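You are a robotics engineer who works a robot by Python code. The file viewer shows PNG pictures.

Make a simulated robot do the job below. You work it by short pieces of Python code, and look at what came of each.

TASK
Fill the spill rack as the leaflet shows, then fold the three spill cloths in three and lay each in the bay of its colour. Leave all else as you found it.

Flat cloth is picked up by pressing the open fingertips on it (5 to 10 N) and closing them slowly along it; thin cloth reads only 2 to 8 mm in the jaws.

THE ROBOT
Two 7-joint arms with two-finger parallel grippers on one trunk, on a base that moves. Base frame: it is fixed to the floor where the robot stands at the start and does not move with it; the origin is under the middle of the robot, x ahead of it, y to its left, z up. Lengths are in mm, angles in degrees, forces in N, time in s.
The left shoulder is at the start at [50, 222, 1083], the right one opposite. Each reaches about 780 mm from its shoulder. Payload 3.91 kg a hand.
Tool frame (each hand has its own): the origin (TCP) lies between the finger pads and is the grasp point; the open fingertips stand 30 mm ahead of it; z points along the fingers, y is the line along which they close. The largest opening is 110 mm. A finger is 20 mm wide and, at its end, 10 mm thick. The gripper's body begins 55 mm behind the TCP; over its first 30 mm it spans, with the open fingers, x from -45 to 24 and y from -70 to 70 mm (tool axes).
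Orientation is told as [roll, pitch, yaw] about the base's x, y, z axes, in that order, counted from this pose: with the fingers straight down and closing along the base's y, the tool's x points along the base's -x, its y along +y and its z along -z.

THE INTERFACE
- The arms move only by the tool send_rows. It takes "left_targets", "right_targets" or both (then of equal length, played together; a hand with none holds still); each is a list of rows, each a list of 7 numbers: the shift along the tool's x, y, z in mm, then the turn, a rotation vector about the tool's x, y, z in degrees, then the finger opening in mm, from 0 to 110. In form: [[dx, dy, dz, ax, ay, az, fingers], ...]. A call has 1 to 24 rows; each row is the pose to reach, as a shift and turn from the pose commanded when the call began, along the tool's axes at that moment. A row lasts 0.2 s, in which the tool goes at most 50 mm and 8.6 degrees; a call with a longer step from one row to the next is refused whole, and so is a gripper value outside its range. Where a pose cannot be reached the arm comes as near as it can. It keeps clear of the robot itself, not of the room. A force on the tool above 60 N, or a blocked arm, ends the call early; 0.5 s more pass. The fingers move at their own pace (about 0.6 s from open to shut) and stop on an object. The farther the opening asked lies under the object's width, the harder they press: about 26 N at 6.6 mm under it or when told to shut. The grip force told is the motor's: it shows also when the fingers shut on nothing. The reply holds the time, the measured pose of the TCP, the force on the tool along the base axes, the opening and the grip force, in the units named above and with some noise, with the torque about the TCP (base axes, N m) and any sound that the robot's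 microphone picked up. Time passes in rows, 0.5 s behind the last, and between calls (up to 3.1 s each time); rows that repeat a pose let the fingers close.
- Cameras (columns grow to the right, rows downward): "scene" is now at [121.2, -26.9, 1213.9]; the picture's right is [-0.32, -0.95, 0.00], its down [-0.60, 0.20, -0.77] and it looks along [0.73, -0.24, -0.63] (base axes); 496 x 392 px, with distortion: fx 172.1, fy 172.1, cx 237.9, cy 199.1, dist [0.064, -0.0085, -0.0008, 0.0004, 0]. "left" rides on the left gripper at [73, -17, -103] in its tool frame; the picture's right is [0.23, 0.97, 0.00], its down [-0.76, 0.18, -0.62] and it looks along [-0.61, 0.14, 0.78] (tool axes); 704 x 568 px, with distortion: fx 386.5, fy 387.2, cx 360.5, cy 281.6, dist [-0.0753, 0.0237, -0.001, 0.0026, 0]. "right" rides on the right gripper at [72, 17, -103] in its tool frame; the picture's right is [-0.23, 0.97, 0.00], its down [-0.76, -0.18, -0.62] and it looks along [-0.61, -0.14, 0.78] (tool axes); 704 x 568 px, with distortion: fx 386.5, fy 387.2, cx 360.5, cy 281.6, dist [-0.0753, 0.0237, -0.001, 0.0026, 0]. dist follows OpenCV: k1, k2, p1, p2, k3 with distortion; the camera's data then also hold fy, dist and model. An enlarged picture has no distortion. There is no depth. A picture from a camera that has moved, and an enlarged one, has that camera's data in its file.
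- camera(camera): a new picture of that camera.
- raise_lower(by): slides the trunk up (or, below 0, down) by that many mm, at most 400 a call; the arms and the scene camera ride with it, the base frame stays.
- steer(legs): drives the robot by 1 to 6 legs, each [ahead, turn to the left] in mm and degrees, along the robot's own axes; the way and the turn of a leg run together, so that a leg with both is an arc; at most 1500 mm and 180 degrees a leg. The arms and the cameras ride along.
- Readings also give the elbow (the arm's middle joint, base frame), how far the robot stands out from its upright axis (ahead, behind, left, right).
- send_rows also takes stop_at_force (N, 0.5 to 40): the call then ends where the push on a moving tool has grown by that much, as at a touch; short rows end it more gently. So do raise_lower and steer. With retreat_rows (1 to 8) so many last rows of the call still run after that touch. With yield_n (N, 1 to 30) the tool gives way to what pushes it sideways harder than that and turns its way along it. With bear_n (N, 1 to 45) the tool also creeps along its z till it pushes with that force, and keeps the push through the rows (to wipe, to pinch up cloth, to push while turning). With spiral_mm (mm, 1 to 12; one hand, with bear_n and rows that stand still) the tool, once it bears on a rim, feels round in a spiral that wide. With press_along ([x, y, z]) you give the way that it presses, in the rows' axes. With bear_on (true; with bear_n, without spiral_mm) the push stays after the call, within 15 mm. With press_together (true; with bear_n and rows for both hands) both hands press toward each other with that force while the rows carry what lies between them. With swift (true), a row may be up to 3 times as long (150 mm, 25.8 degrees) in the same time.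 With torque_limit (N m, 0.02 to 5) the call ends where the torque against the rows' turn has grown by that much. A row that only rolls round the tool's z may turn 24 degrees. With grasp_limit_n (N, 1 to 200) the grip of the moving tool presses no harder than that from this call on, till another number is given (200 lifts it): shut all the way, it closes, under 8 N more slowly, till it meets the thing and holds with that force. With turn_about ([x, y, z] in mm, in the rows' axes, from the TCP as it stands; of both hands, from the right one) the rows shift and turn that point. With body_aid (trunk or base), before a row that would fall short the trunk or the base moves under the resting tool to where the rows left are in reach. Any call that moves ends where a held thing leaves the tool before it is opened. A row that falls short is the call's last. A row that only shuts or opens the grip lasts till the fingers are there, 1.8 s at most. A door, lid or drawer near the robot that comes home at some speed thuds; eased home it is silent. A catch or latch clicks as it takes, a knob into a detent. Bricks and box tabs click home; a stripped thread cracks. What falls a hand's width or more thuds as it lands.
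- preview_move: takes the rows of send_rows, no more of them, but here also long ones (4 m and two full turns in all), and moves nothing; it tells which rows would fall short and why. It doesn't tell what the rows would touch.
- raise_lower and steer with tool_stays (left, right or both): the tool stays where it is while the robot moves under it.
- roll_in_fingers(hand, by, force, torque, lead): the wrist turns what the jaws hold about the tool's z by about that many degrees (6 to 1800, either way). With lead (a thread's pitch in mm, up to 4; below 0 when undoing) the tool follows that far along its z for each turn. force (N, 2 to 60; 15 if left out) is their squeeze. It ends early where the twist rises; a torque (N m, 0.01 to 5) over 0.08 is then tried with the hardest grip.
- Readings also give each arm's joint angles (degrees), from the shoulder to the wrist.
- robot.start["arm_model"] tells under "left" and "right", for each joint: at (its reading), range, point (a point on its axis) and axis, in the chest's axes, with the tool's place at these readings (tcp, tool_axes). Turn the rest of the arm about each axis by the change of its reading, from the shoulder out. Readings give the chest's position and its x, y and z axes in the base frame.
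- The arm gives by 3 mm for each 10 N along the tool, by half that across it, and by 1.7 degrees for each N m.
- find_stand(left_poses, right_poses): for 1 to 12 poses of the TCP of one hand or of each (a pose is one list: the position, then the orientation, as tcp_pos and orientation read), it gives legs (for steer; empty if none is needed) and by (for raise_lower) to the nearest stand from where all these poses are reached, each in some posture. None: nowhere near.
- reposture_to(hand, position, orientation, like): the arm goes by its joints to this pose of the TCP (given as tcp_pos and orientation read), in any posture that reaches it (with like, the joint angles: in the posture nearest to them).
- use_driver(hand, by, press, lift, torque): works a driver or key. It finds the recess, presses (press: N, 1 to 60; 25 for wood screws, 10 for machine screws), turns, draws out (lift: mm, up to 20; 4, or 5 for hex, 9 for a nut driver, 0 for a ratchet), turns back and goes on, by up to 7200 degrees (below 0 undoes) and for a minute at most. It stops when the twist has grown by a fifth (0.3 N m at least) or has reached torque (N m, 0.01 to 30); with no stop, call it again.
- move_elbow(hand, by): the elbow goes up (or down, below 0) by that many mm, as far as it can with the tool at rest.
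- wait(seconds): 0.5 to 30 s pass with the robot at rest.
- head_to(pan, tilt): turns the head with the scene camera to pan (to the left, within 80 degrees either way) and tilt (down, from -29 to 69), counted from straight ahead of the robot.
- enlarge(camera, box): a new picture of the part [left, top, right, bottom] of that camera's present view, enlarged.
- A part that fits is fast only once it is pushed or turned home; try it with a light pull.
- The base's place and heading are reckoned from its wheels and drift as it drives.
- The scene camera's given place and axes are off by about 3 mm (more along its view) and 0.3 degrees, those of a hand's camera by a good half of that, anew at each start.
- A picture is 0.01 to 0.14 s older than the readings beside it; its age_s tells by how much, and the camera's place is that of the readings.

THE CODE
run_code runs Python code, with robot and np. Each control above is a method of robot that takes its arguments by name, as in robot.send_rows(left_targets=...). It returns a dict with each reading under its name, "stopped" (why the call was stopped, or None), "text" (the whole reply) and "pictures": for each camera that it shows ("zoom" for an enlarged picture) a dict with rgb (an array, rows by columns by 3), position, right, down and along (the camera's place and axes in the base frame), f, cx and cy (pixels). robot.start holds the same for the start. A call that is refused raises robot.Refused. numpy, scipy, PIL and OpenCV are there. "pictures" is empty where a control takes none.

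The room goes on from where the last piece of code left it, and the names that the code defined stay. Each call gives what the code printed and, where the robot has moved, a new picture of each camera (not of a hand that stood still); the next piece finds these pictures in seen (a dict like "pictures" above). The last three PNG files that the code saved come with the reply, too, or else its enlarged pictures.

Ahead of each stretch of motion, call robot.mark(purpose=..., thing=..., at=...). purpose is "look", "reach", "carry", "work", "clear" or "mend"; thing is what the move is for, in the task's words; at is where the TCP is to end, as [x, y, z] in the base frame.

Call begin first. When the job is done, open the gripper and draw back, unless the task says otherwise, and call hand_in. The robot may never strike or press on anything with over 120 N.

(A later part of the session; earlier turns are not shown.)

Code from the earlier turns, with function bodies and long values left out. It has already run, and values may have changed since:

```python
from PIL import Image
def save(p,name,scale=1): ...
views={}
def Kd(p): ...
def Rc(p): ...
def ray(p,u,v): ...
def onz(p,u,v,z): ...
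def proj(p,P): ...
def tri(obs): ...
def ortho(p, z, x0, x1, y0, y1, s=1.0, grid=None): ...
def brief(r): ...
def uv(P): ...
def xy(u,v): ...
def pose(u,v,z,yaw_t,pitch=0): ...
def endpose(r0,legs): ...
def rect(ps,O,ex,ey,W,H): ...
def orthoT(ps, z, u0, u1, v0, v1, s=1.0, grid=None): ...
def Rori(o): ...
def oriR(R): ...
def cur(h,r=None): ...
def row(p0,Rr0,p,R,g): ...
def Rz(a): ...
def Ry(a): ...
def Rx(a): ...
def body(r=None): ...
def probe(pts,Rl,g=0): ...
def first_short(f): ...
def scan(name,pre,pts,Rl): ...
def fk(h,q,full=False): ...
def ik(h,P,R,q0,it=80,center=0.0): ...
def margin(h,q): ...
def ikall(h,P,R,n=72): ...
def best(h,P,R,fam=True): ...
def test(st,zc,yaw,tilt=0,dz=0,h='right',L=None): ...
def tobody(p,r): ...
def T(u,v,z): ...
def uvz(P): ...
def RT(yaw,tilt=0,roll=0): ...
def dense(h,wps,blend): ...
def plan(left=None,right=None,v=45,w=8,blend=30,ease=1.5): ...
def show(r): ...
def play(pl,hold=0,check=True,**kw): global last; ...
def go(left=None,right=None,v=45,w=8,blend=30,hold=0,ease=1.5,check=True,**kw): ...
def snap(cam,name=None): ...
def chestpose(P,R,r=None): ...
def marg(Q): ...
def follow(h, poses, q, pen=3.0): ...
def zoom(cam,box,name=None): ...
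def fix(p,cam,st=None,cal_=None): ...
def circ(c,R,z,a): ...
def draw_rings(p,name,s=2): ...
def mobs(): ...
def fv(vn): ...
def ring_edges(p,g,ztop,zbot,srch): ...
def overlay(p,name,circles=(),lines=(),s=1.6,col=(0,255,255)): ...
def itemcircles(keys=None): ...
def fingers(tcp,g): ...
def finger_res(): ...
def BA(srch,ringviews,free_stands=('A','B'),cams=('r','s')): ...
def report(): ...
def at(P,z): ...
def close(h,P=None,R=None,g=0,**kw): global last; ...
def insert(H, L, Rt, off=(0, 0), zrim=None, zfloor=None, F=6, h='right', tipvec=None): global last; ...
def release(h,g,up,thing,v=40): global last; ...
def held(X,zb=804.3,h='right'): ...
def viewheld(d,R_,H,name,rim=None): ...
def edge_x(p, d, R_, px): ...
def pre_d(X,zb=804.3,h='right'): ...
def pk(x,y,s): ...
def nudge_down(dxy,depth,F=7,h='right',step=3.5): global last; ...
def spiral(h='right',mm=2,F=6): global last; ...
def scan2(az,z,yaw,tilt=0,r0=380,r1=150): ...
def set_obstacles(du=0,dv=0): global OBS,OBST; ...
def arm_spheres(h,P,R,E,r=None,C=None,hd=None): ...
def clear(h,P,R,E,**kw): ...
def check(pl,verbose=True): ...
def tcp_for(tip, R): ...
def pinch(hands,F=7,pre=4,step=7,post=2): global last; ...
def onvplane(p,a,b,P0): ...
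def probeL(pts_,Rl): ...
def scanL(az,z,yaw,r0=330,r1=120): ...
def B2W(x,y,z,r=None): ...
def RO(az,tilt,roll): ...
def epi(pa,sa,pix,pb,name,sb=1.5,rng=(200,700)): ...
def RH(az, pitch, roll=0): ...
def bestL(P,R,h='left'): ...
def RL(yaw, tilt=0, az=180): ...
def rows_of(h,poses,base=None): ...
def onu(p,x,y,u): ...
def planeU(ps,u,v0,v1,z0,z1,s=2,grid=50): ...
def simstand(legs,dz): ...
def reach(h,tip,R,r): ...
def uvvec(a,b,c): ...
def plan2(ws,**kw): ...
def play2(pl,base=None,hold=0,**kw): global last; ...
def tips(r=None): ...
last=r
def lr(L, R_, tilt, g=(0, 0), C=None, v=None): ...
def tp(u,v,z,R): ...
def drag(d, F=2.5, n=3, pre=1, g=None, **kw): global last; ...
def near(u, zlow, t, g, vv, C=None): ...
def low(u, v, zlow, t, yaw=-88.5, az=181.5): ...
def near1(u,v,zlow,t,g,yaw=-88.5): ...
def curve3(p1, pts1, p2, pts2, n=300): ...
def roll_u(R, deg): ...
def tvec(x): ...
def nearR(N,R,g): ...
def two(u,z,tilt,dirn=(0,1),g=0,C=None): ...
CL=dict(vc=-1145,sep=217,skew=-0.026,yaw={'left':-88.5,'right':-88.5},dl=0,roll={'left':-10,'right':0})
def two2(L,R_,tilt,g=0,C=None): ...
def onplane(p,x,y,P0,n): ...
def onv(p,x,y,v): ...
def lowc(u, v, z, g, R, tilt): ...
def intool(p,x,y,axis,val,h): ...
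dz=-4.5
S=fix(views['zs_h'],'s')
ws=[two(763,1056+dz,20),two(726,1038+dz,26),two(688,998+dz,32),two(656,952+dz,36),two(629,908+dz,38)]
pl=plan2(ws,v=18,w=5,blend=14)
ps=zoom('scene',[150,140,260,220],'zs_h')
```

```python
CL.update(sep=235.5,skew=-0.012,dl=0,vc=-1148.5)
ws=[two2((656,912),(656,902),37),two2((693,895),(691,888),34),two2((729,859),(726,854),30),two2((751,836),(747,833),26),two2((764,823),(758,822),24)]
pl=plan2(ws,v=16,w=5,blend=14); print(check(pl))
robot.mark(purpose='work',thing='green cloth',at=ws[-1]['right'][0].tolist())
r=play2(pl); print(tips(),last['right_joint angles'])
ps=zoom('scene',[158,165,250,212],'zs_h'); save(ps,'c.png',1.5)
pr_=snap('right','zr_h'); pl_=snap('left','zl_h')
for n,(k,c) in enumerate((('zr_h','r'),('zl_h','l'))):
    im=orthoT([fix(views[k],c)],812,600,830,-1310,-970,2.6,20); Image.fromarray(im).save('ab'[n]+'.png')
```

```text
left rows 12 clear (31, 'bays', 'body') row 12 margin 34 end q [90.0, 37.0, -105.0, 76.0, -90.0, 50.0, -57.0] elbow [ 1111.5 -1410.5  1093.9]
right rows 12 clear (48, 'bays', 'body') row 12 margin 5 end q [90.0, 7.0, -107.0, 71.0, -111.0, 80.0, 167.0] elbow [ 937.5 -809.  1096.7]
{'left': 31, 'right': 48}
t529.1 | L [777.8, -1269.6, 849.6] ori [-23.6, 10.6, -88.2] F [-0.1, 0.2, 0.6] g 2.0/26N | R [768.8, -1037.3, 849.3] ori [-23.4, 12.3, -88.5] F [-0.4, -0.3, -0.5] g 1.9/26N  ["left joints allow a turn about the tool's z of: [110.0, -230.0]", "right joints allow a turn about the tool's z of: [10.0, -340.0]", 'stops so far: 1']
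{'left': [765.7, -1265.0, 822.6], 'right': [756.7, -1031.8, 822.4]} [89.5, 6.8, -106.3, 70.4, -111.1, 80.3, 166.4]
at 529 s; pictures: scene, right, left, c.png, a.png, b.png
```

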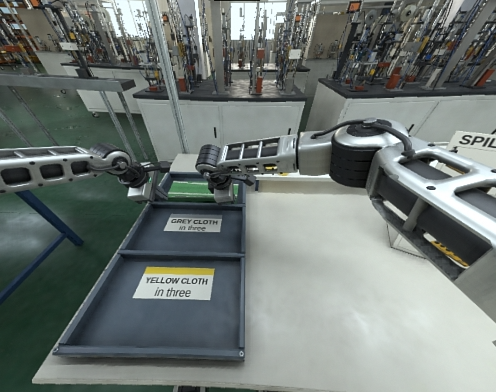

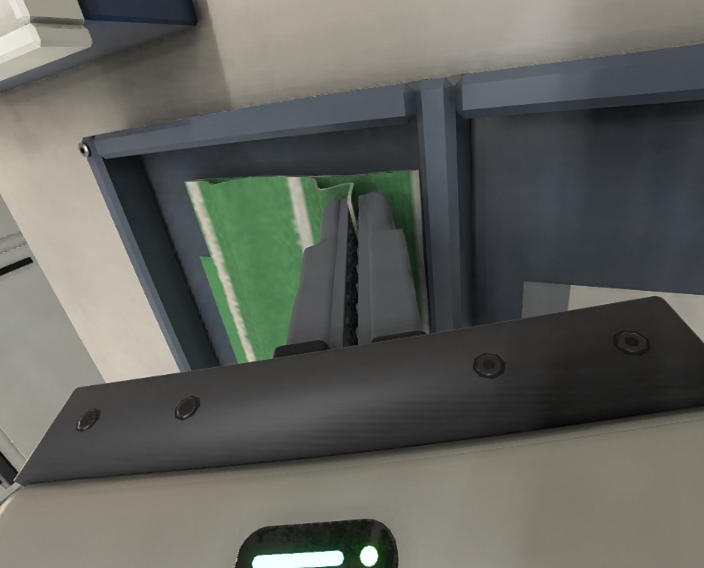

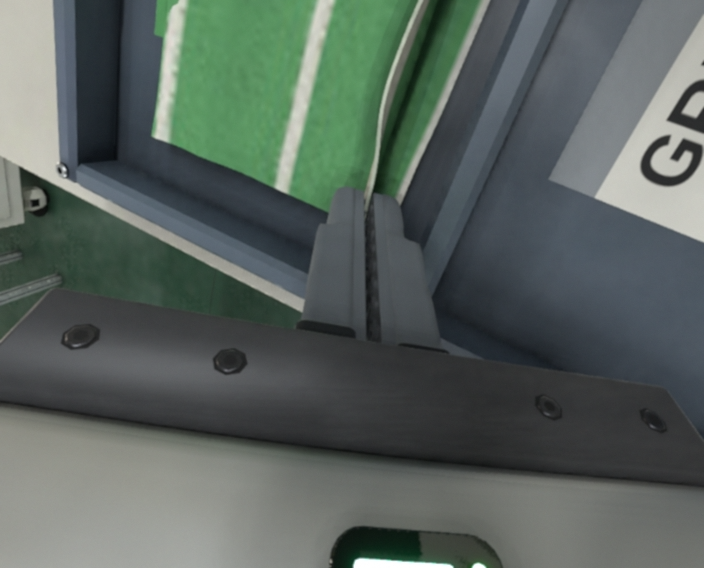

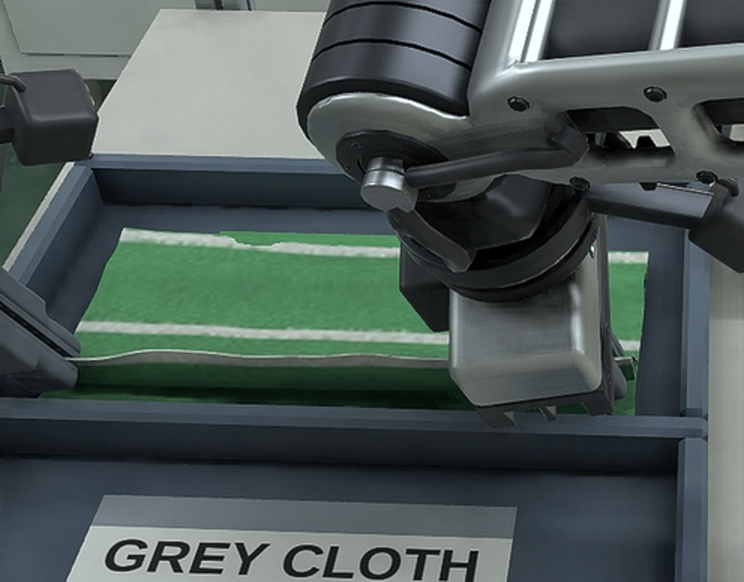

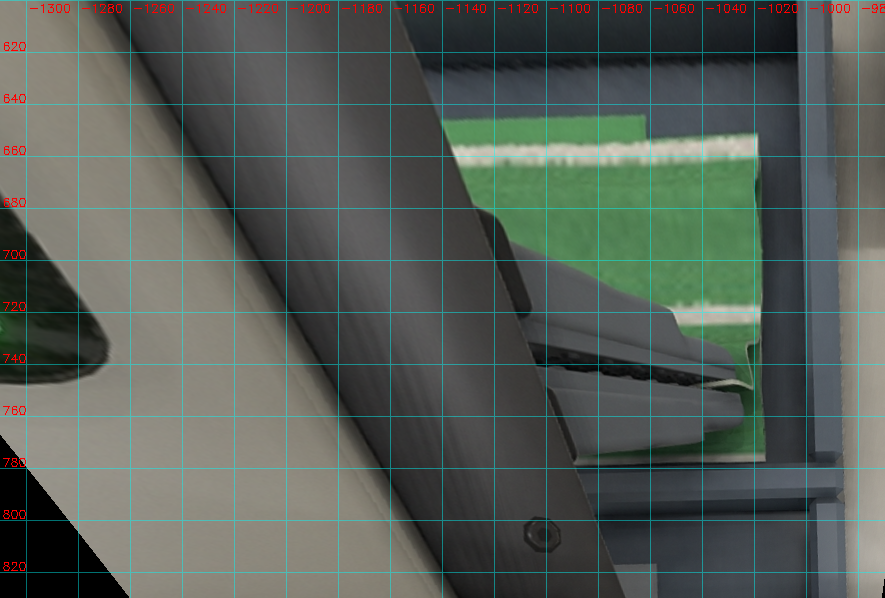

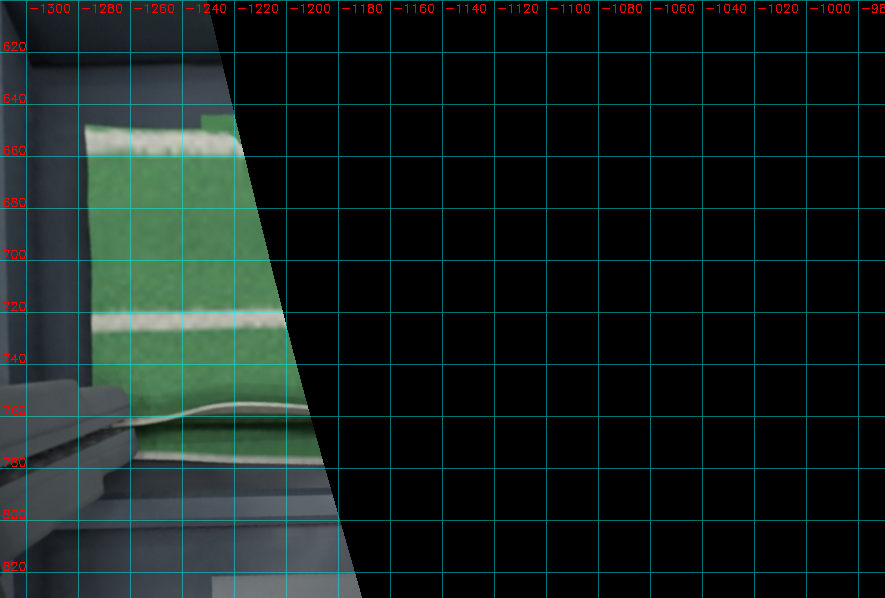

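```python
CL.update(sep=235)
a=two2((772,830),(764,828),24); b=two2((773,833),(765,832),24,g=13); c=two2((779,843),(771,842),24,g=15); d=two2((792,862),(784,861),22,g=18); e=two2((796,895),(790,895),18,g=18)
pl={h:[ (0.5*(cur(h)[0]+a[h][0]),a[h][1],0),a[h],(0.5*(a[h][0]+b[h][0]),a[h][1],8),b[h],c[h],d[h],(0.4*d[h][0]+0.6*e[h][0],e[h][1],18),e[h]] for h in a}
print(check(pl))
robot.mark(purpose='clear',thing='green cloth',at=e['right'][0].tolist())
r=play2(pl); print(tips(),last['right_joint angles'])
ps=zoom('scene',[158,165,250,212],'zs_h'); save(ps,'c.png',1.5)
pr_=zoom('right',[130,80,480,340],'zr_h'); pl_=zoom('left',[130,0,500,280],'zl_h'); save(pr_,'a.png'); save(pl_,'b.png')
```

```text
left rows 8 clear (35, 'bays', 'body') row 1 margin 35 end q [103.0, 39.0, -111.0, 82.0, -78.0, 59.0, -59.0] elbow [ 1124.4 -1418.2  1152.3]
right rows 8 clear (52, 'bays', 'body') row 1 margin 3 end q [95.0, 9.0, -97.0, 76.0, -104.0, 92.0, 165.0] elbow [ 935.5 -797.1 1124.9]
{'left': 35, 'right': 52}
t531.3 | L [807.9, -1271.3, 922.9] ori [-18.2, 10.2, -88.7] F [0.0, -0.1, -0.1] g 17.8/0N | R [797.6, -1036.1, 924.8] ori [-17.6, 12.1, -88.7] F [0.2, 0.5, -0.5] g 18.4/0N  ["left joints allow a turn about the tool's z of: [110.0, -240.0]", "right joints allow a turn about the tool's z of: [10.0, -330.0]", 'stops so far: 1']
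{'left': [798.4, -1266.5, 894.9], 'right': [788.4, -1030.3, 896.8]} [96.5, 9.3, -99.7, 76.1, -101.6, 90.5, 165.3]
at 531 s; pictures: scene, right, left, c.png, a.png, b.png
```

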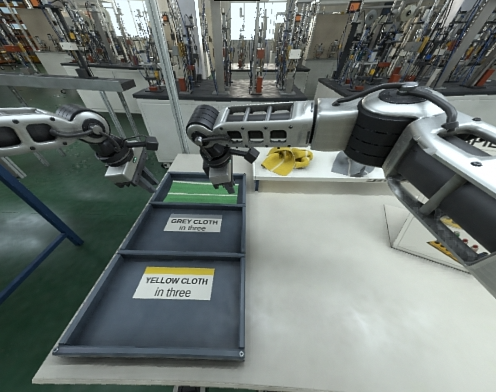

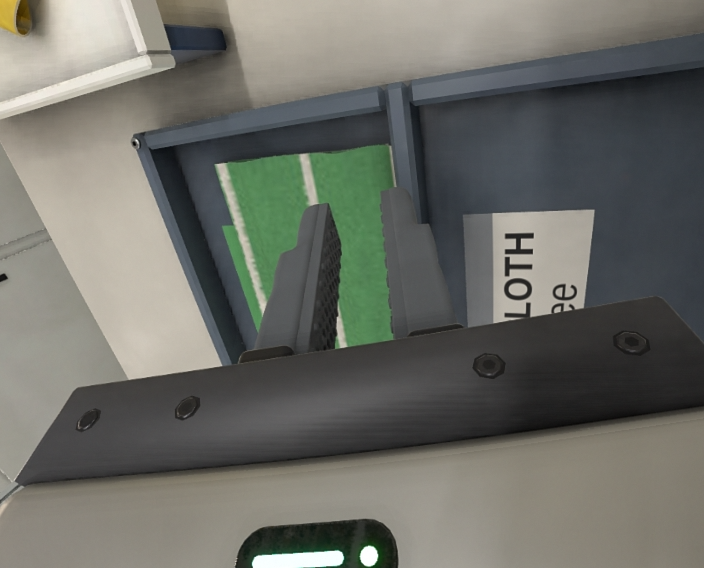

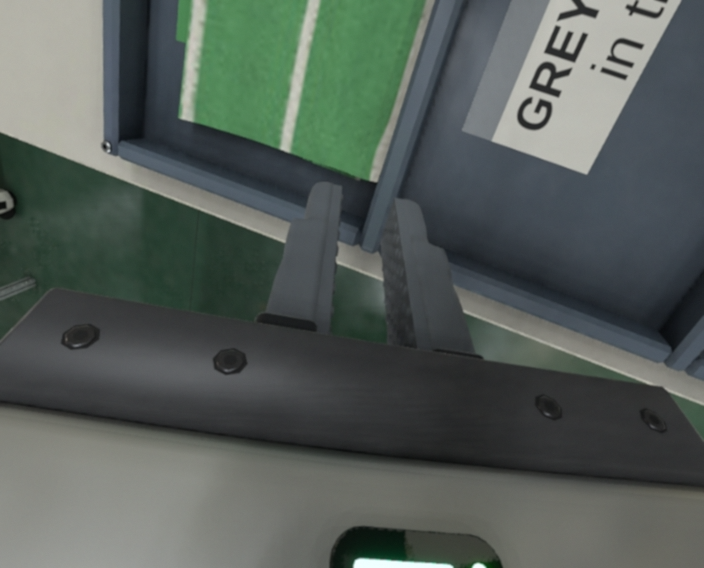

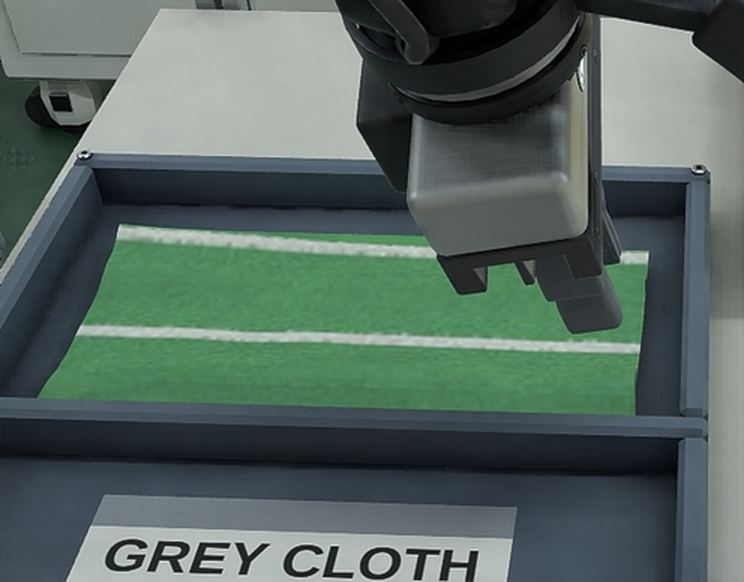

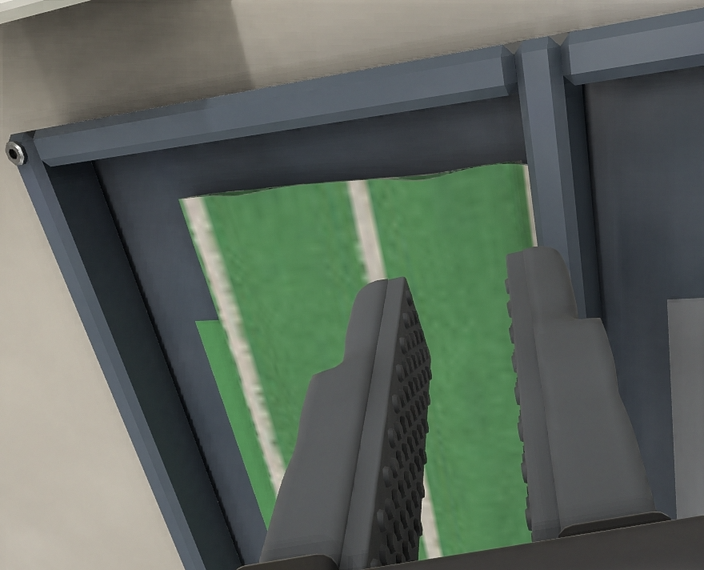

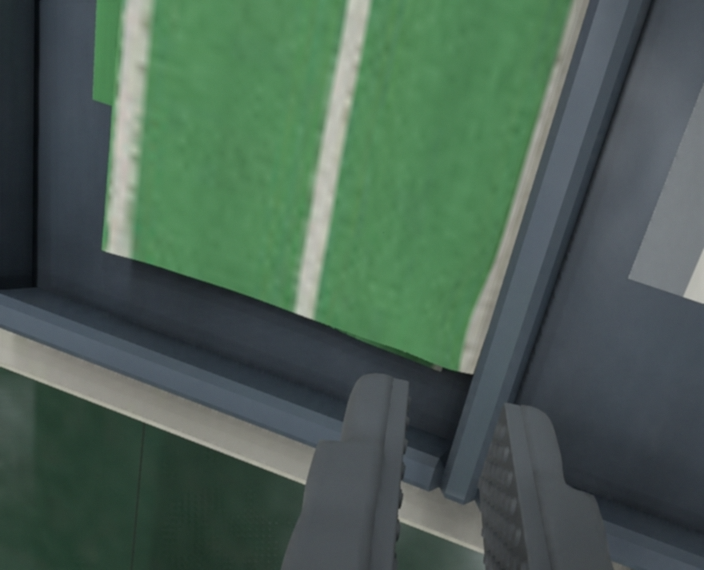

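```python
Cs=dict(CL,sep=205,vc=-1146,roll={'left':-3,'right':-4},skew=-0.02)
ws=[two(745,868,22,g=8,C=Cs),two(716,836,25,g=5,C=Cs),two(712,818.5,25,g=5,C=Cs)]
pl=plan2(ws,v=26,w=6,blend=14); print(check(pl))
robot.mark(purpose='work',thing='green cloth',at=two(699,812,25,C=Cs)['right'][0].tolist())
r=play2(pl); print(tips())
r=drag({'left':(-13,1),'right':(-13,1)},F=3,n=4,pre=4); print(tips())
pr_=zoom('right',[200,80,600,340],'zr_h'); pl_=zoom('left',[200,0,620,300],'zl_h'); save(pr_,'a.png'); save(pl_,'b.png')
```

```text
left rows 6 clear (29, 'bays', 'body') row 6 margin 39 end q [89.0, 23.0, -107.0, 61.0, -93.0, 51.0, -58.0] elbow [ 1067.8 -1355.9  1092.3]
right rows 6 clear (28, 'bays', 'body') row 6 margin 7 end q [87.0, 7.0, -103.0, 61.0, -112.0, 71.0, 161.0] elbow [ 936.7 -808.  1082. ]
{'left': 29, 'right': 28}
t533.0 | L [725.2, -1249.8, 845.1] ori [-24.5, 2.9, -88.5] F [-0.2, -0.3, 0.0] g 5.4/0N | R [723.5, -1046.0, 845.3] ori [-25.2, 4.2, -88.6] F [0.2, 0.4, -0.3] g 5.4/0N  ["left joints allow a turn about the tool's z of: [110.0, -230.0]", "right joints allow a turn about the tool's z of: [10.0, -330.0]", 'stops so far: 1']
{'left': [712.7, -1248.8, 817.8], 'right': [710.7, -1044.3, 818.2]}
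t535.0 | L [713.9, -1249.6, 840.2] ori [-24.5, 2.9, -88.5] F [1.6, 0.2, 3.5] g 5.3/0N | R [710.6, -1043.0, 838.7] ori [-25.2, 4.2, -88.6] F [1.8, -0.4, 3.4] g 5.1/0N  ["left joints allow a turn about the tool's z of: [110.0, -230.0]", "right joints allow a turn about the tool's z of: [20.0, -330.0]", 'stops so far: 1']
{'left': [701.4, -1248.5, 812.9], 'right': [697.8, -1041.3, 811.6]}
at 535 s; pictures: scene, right, left, a.png, b.png
```

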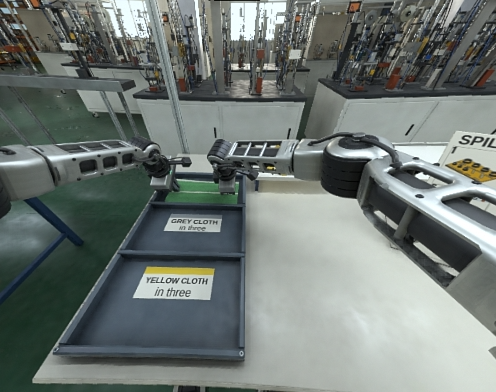

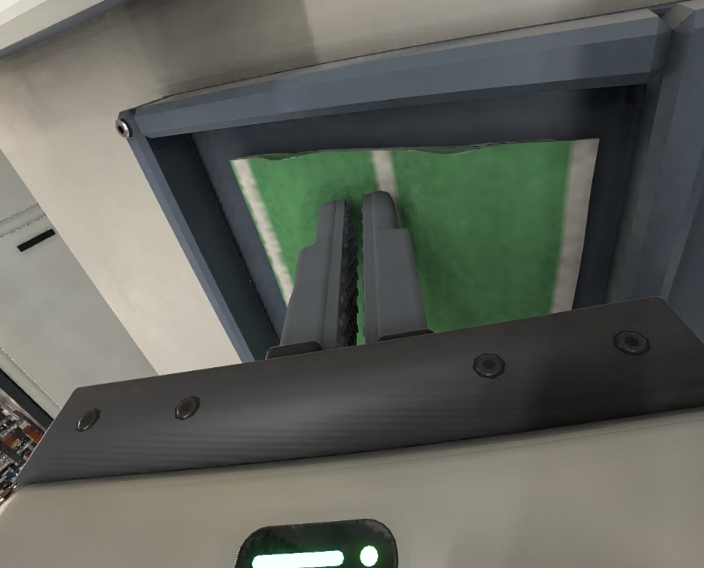

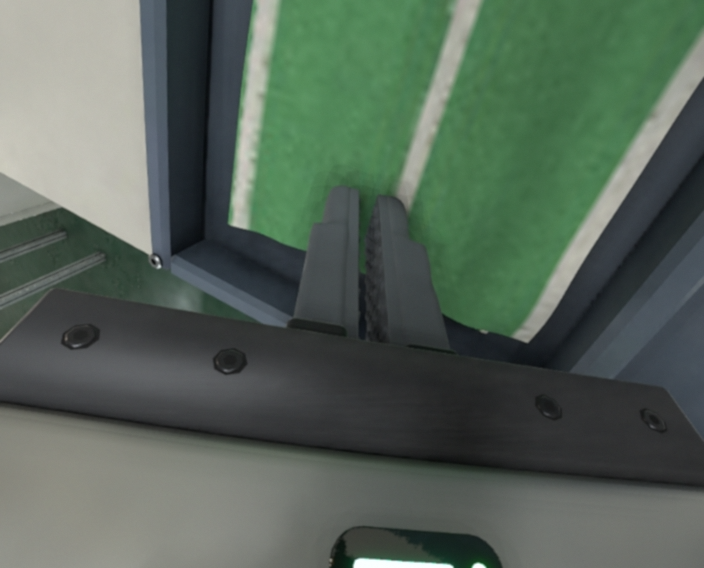

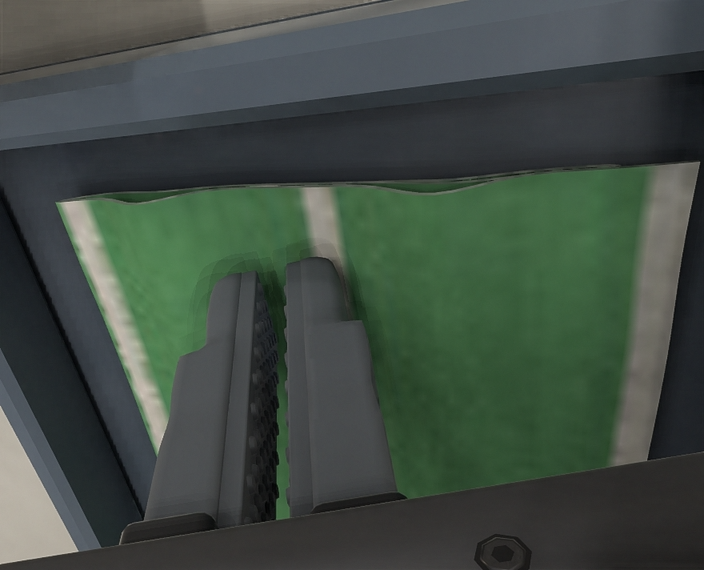

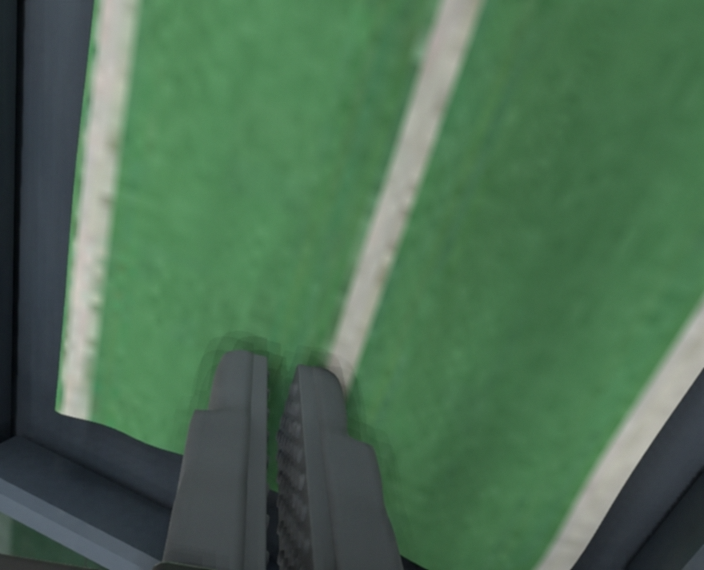

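```python
print([k for k in views][-70:])
for k in views:
    if 'shelf' in k: print(k,views[k]['rgb'].shape,uvz(views[k]['position']))
save(views['z_shelf_g1'],'a.png',1.8)
print(last['text'])
```

```text
['zr_g28', 'r_g28', 'l_g28', 'z_g29', 'zl_g29', 'zr_g29', 'z_g30', 'r_g30', 'l_g30', 'z_g31', 'r_g31', 'z_g32', 'r_g32', 'l_g32', 'z_g33', 'r_g33', 'l_g33', 'z_g34', 'r_g34', 'z_g35', 'zl_g35', 'zr_g35', 'z_g36', 'z_g37', 'zr_g37', 'zl_g37', 'z_g38', 'zl_g38', 'zl_g39', 'z_g40', 'z_g41', 'zr_g41', 'z_g42', 'zr_g42', 'zr_g43', 'zr_g44', 'z_g45', 'r_g45', 'l_g45', 'r_g46', 'l_g46', 'z_g47', 'r_g47', 'zg_a', 'l_a', 'r_a', 'zg_b', 'zr_b', 'zl_b', 'zg_c', 'r_b', 'l_b', 'zg_d', 'zg_e', 'zr_e', 'r_e', 'l_e', 'zg_f', 'zr_g', 'zl_g', 'zg_g', 'zs_c', 'zr_c', 'zl_c', 'zs_h', 'zr_h', 'zl_h', 'r_h', 'zs_k', 'zs_k2']
z_shelf_g1 (388, 496, 3) [1204.3 -986.4 1354.1]
t: 535.0
left_tcp_pos: [371.0, -1390.5, 840.2]
left_orientation: [-24.5, 2.9, -103.3]
left_wrist_force: [1.6, 0.2, 3.5]
left_moment: [-0.05, 0.0, -0.02]
left_grip_width: 5.3
left_grip_force: 0.1
left_joint angles: [88.0, 19.5, -107.6, 53.3, -89.2, 50.8, -62.5]
left_elbow: [682.2, -1562.3, 1086.9]
right_tcp_pos: [420.6, -1189.9, 838.7]
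right_orientation: [-25.2, 4.2, -103.4]
right_wrist_force: [1.8, -0.4, 3.4]
right_moment: [-0.01, -0.04, 0.01]
right_grip_width: 5.1
right_grip_force: 0.1
right_joint angles: [85.3, 5.7, -102.3, 55.9, -112.3, 69.4, 157.3]
right_elbow: [702.9, -1029.5, 1077.2]
left joints allow a turn about the tool's z of: [110.0, -230.0]
right joints allow a turn about the tool's z of: [20.0, -330.0]
trunk travel left (down, up): [-344.0, 138.0]
robot x, y, heading: [1032.7, -1280.2, 177.0]
stands out: [689.0, 293.0, 374.0, 302.0]
chest position: [1035.3, -1279.8, 1103.9]
chest axes: [[-0.9985, 0.0548, 0.0008], [-0.0548, -0.9985, 0.0], [0.0008, 0.0, 1.0]]
head pan, tilt: [-7.9, 41.9]
stops so far: 1
at 535 s; pictures: a.png
```

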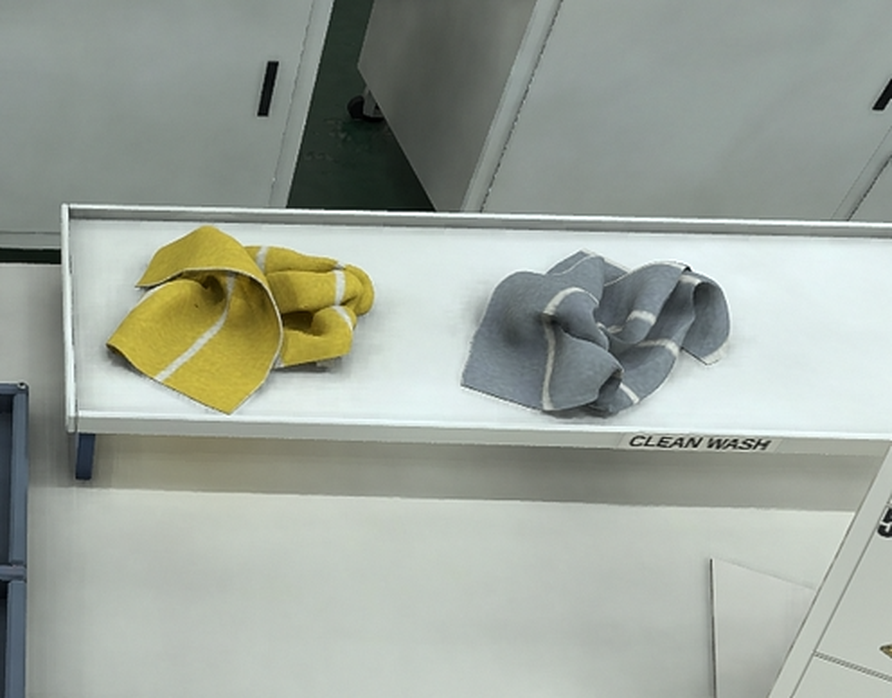

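```python
S=fix(views['z_shelf_g1'],'s')
for q in ((462,385),(472,340),(490,290),(545,412),(583,252),(715,362)):
    print(q,uvz(onz(S,*pk(*q,1.8),866)))
print(OBST.keys())
Ra=RL(-60,22,180); Rb=RL(-15,20,180); Rc_=RL(3,16,180)
PL,RLh=cur('left'); PR,RRh=cur('right')
RLw=RL(-88.5,22,180)
wl=[(PL+[0,0,50],RLh,10),(tp(790,-1235,930,RLw),RLw,20),(tp(860,-1215,980,RLw),RLw,30),(tp(900,-1200,1000,RLw),RLw,30)]
wr=[(PR+[0,0,50],RRh,10),(tp(730,-960,960,Ra),Ra,25),(tp(690,-780,990,Rb),Rb,34),(tp(640,-675,955,Rc_),Rc_,34)]
pl=plan(left=wl,right=wr,v=42,w=8,blend=45); print(check(pl))
print(reach('right',T(623,-668,866),RL(3,14,180),last),reach('right',T(623,-668,866),RL(3,11,180),last))
```

```text
(462, 385) [ 626.  -671.5  866. ]
(472, 340) [ 571.6 -648.7  866. ]
(490, 290) [ 503.6 -614.8  866. ]
(545, 412) [ 651.8 -620.6  866. ]
(583, 252) [ 441.1 -517.5  866. ]
(715, 362) [ 586. -473.  866.]
dict_keys(['leaflet', 'shelf', 'bays', 'eye'])
left rows 15 clear (42, 'bays', 'body') row 1 margin 31 end q [123.0, 42.0, -109.0, 113.0, -85.0, 72.0, -30.0] elbow [ 1165.5 -1422.2  1224.9]
right rows 15 clear (39, 'bays', 'body') row 1 margin 15 end q [102.0, 47.0, -100.0, 52.0, -87.0, 78.0, 14.0] elbow [ 981.4 -611.5 1145. ]
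{'left': 42, 'right': 39}
(566, 30, [95, 39, -114, 38, -73, 67, 6]) (577, 21, [77, 11, 47, 29, 140, 88, -23])
at 535 s; pictures: none, as the robot has not moved
```

```python
Ra=RL(-68,22,175); Rb=RL(-35,19,165); Rc_=RL(-24,16,156)
wr=[(PR+[0,0,50],RRh,10),(tp(730,-960,960,Ra),Ra,25),(tp(690,-780,985,Rb),Rb,34),(tp(634,-664,945,Rc_),Rc_,34)]
pl=plan(left=wl,right=wr,v=42,w=8,blend=45); print(check(pl))
print(reach('right',T(620,-655,866),RL(-24,14,156),last))
robot.mark(purpose='reach',thing='grey cloth',at=wr[-1][0].tolist())
r=play2(pl); print(tips(),last['right_joint angles'])
ps=zoom('scene',[158,165,250,212],'zs_green_done'); save(ps,'c.png',1.5)
ps=zoom('scene',[320,135,400,190],'zs_h'); save(ps,'b.png',1.6)
pr_=snap('right','r_y1')
```

```text
left rows 13 clear (43, 'bays', 'body') row 1 margin 31 end q [123.0, 42.0, -109.0, 113.0, -85.0, 72.0, -30.0] elbow [ 1165.5 -1422.2  1224.9]
right rows 13 clear (40, 'bays', 'body') row 1 margin 15 end q [101.0, 43.0, -104.0, 48.0, -90.0, 79.0, 41.0] elbow [ 971.6 -629.  1145.5]
{'left': 43, 'right': 40}
(572, 25, [76, 9, 48, 33, 134, 86, 3])
t538.1 | L [911.6, -1201.5, 1024.1] ori [-22.1, 0.7, -88.4] F [-0.4, 0.0, 0.1] g 30.6/0N | R [639.9, -667.0, 973.1] ori [-0.2, 15.6, -24.0] F [0.0, 0.1, 0.4] g 34.0/0N  ["left joints allow a turn about the tool's z of: [140.0, -200.0]", "right joints allow a turn about the tool's z of: [130.0, -210.0]", 'stops so far: 1']
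{'left': [900.3, -1201.5, 996.3], 'right': [632.5, -663.8, 944.2]} [98.0, 42.4, -95.7, 46.5, -95.4, 81.8, 39.9]
at 538 s; pictures: scene, right, left, c.png, b.png
```

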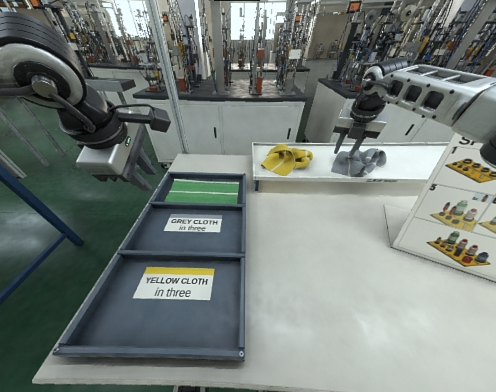

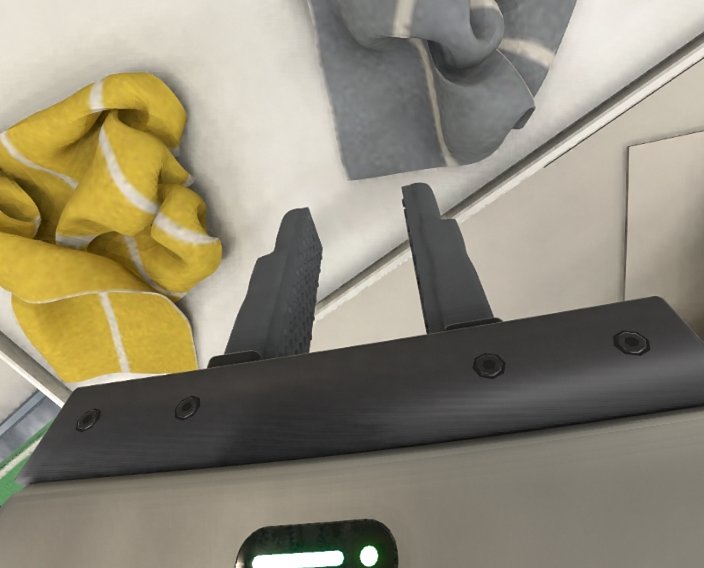

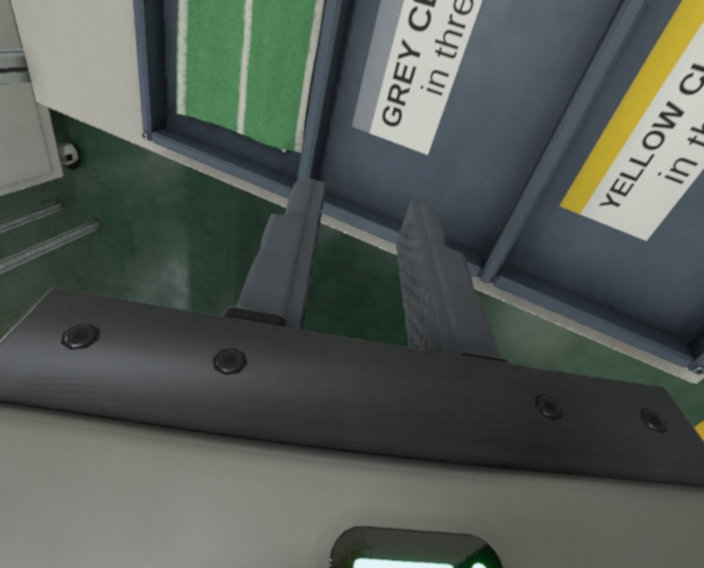

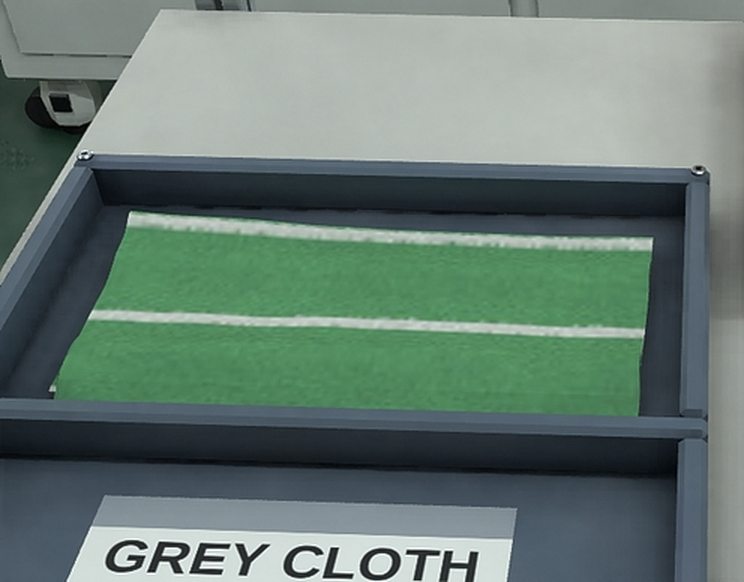

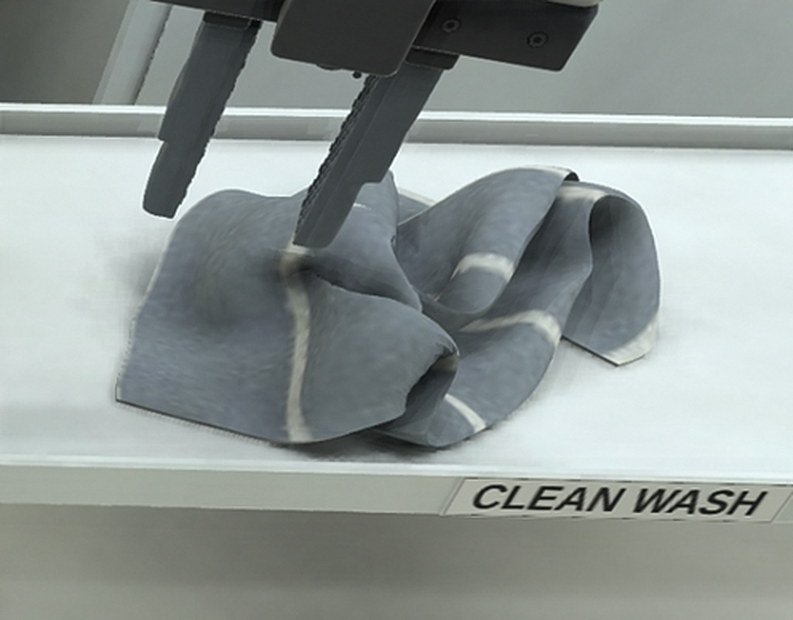

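```python
S=fix(views['zs_h'],'s'); Rr_=fix(views['r_y1'],'r')
X,e=tri([(S,*pk(117,400,1.6)),(Rr_,349,179)]); print('corner',uvz(X),e)
X,e=tri([(S,*pk(300,443,1.6)),(Rr_,451,165)]); print('stripe1',uvz(X),e)
im=orthoT([Rr_],866,520,700,-720,-540,4,20); Image.fromarray(im).save('a.png')
for x in curve3(S,[pk(*q,1.6) for q in [(122,370),(135,320),(152,280),(170,240)]],Rr_,[(349,179),(338,140),(331,100),(320,50),(308,0)]): print(x)
```

```text
corner [ 623.4 -671.   864.7] [0.6, 0.6]
stripe1 [ 650.7 -619.5  867.3] [1.2, 1.2]
([611.2, -666.3, 869.5], 0.0, 37)
([573.0, -648.7, 868.1], 0.0, 173)
([559.5, -641.5, 877.7], 0.0, 233)
([549.7, -635.8, 889.4], 0.0, 288)
at 538 s; pictures: a.png
```

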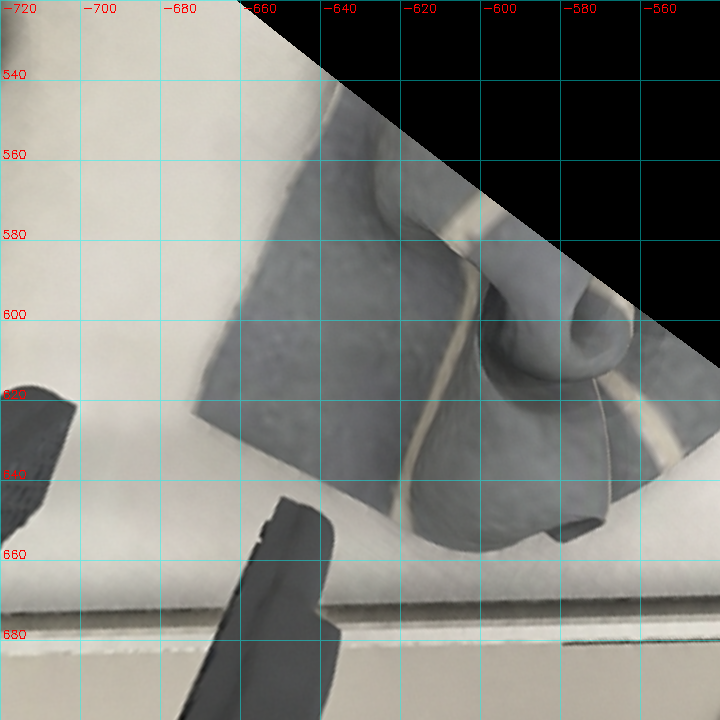

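```python
Rp=RL(-27,14,153)
print(reach('right',T(622,-643.7,868),Rp,last))
wr=[(tp(624,-645,895,Rp),Rp,34),(tp(622,-643.7,873,Rp),Rp,34)]
pl=plan(right=wr,v=26,w=6,blend=10); print(check(pl))
robot.mark(purpose='reach',thing='grey cloth',at=tp(622,-643.7,867,Rp).tolist())
r=play2(pl); print(tips())
r=pinch('right',F=7,pre=3,step=7,post=3); print(tips())
pr_=zoom('right',[240,80,480,280],'zr_h'); save(pr_,'a.png')
```

```text
(572, 25, [76, 10, 48, 33, 134, 86, 5])
right rows 5 clear (62, 'shelf', 'body') row 5 margin 26 end q [90.0, 38.0, -97.0, 34.0, -92.0, 75.0, 35.0] elbow [ 957.2 -651.8 1102.2]
{'right': 62}
t539.4 | L [911.4, -1201.2, 1024.0] ori [-22.0, 0.7, -88.3] F [0.2, 0.4, 0.0] g 30.6/0N | R [628.6, -646.7, 900.9] ori [0.3, 14.1, -26.8] F [-0.7, 0.2, -0.3] g 34.0/0N  ["right joints allow a turn about the tool's z of: [130.0, -200.0]", 'stops so far: 1']
{'left': [900.1, -1201.2, 996.2], 'right': [622.2, -643.2, 871.8]}
t542.8 | L [912.0, -1201.5, 1024.2] ori [-22.0, 0.7, -88.3] F [-0.6, 0.1, -1.0] g 30.6/0N | R [628.5, -648.8, 898.5] ori [-0.1, 14.3, -27.1] F [1.1, 0.9, 8.1] g 2.6/24N  ["right joints allow a turn about the tool's z of: [130.0, -200.0]", 'stops so far: 1']
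{'left': [900.7, -1201.5, 996.4], 'right': [621.9, -645.5, 869.4]}
at 543 s; pictures: scene, right, a.png
```

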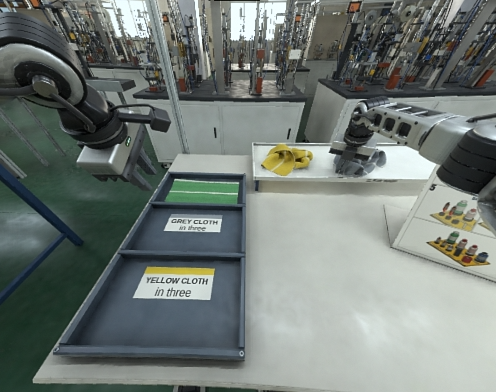

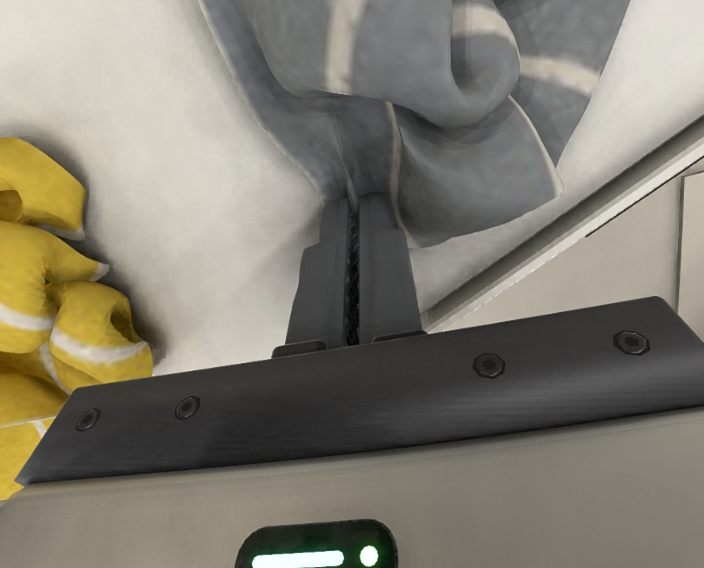

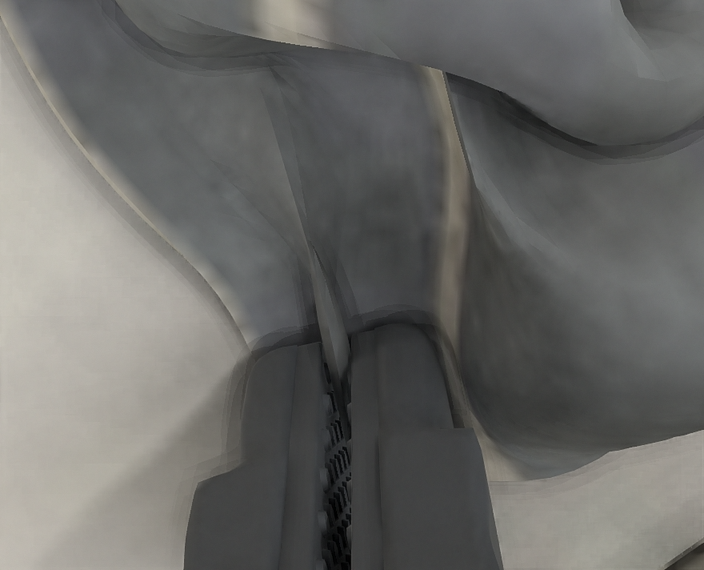

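```python
PR,RRh=cur('right')
for yaw,t in ((90,20),(90,30),(90,40),(60,30)):
    print(yaw,t,reach('right',T(880,-850,1285),RL(yaw,t,180),last))
Ra=RL(-15,22,160); Rb=RL(35,30,172); Rc_=RL(90,32,180)
wr=[(tp(632,-645,990,Ra),Ra,0),(tp(720,-700,1200,Rb),Rb,0),(tp(880,-850,1285,Rc_),Rc_,0)]
pl=plan(right=wr,v=38,w=8,blend=80); print(check(pl))
f=robot.preview_move(right_targets=rows_of('right',pl['right'][:24])); print(f['text'])
```

```text
90 20 (484, 9, [158, 32, -115, 77, -55, 106, -40])
90 30 (452, 12, [158, 37, -109, 87, -64, 102, -33])
90 40 (417, 14, [156, 42, -102, 97, -74, 100, -27])
60 30 (452, 12, [158, 37, -109, 87, -64, 102, -3])
right rows 18 clear (77, 'shelf', 'body') row 1 margin 4 end q [145.0, 39.0, -88.0, 89.0, -76.0, 111.0, -29.0] elbow [1061.  -625.3 1302.1]
{'right': 77}
every row is in reach
at 543 s; pictures: scene
```

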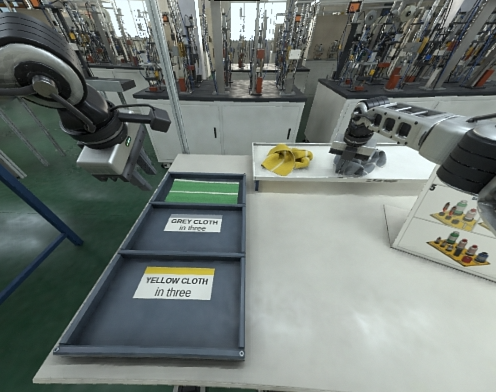

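```python
Ra=RL(-15,24,160); Rb=RL(35,38,172); Rc_=RL(88,44,180)
wr=[(tp(632,-645,990,Ra),Ra,0),(tp(705,-700,1210,Rb),Rb,0),(tp(825,-840,1285,Rc_),Rc_,0)]
pl=plan(right=wr,v=36,w=8,blend=80); print(check(pl))
robot.mark(purpose='carry',thing='grey cloth',at=wr[-1][0].tolist())
r=play2(pl); print(tips(),last['right_joint angles'])
```

```text
right rows 18 clear (76, 'shelf', 'body') row 1 margin 12 end q [141.0, 43.0, -89.0, 93.0, -89.0, 103.0, -30.0] elbow [1052.9 -611.4 1283.7]
{'right': 76}
t546.9 | L [911.4, -1201.1, 1023.9] ori [-22.0, 0.7, -88.3] F [-0.8, -0.3, 0.2] g 30.6/0N | R [845.8, -840.6, 1300.2] ori [44.0, 1.3, 88.7] F [-0.6, -0.3, 0.0] g 2.4/23N  ["right joints allow a turn about the tool's z of: [200.0, -140.0]", 'stops so far: 1']
{'left': [900.1, -1201.1, 996.1], 'right': [825.0, -840.7, 1278.6]} [137.5, 43.2, -84.4, 94.3, -91.5, 104.4, -29.3]
at 547 s; pictures: scene, right
```

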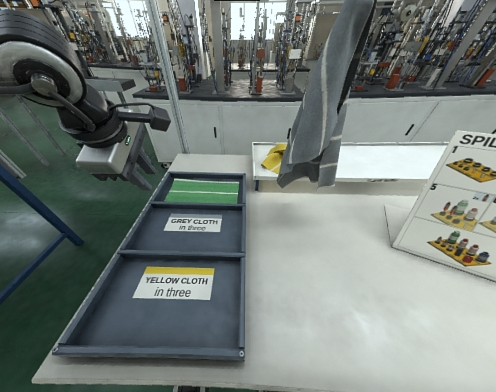

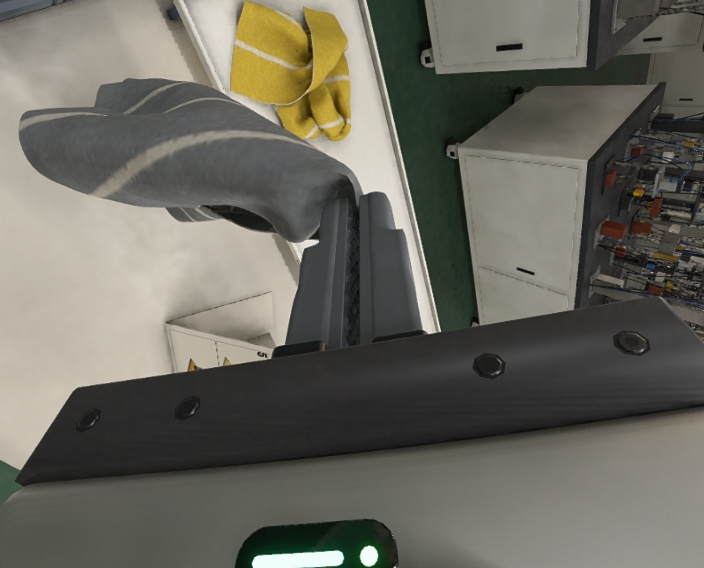

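```python
ps=zoom('scene',[220,0,400,220],'zs_h'); save(ps,'a.png',1.8)
pr_=snap('right','r_y2'); save(pr_,'b.png')
```

```text
at 552 s; pictures: a.png, b.png
```

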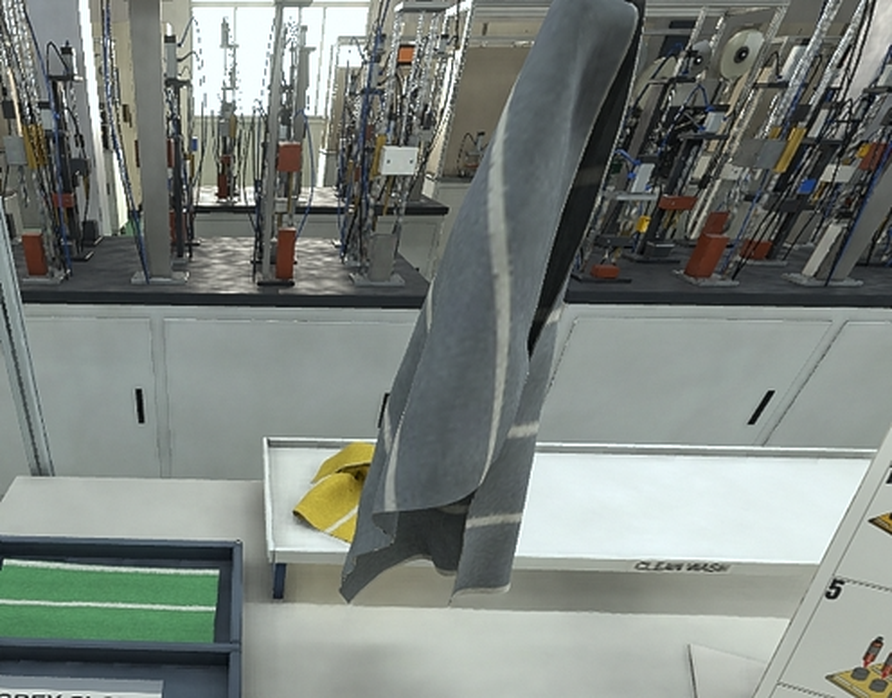

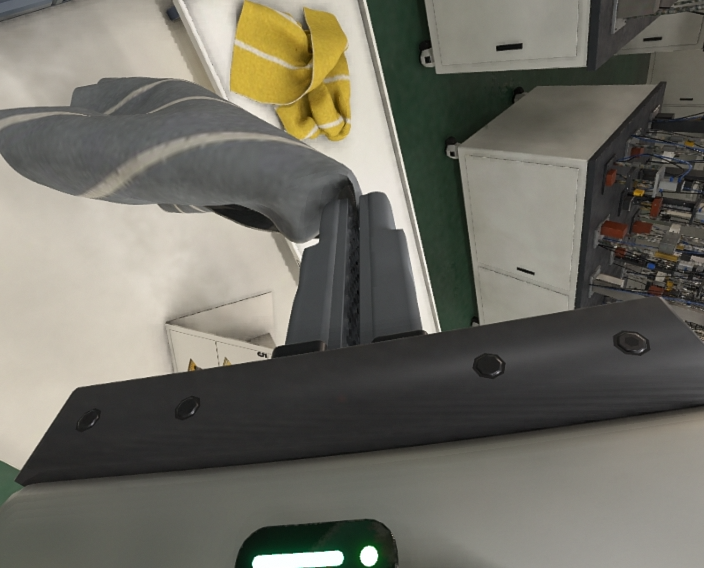

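```python
ps=zoom('scene',[285,95,365,175],'zs_i'); save(ps,'a.png',1.6)
pr_=zoom('right',[0,70,250,270],'zr_i'); save(pr_,'b.png')
```

```text
at 552 s; pictures: a.png, b.png
```

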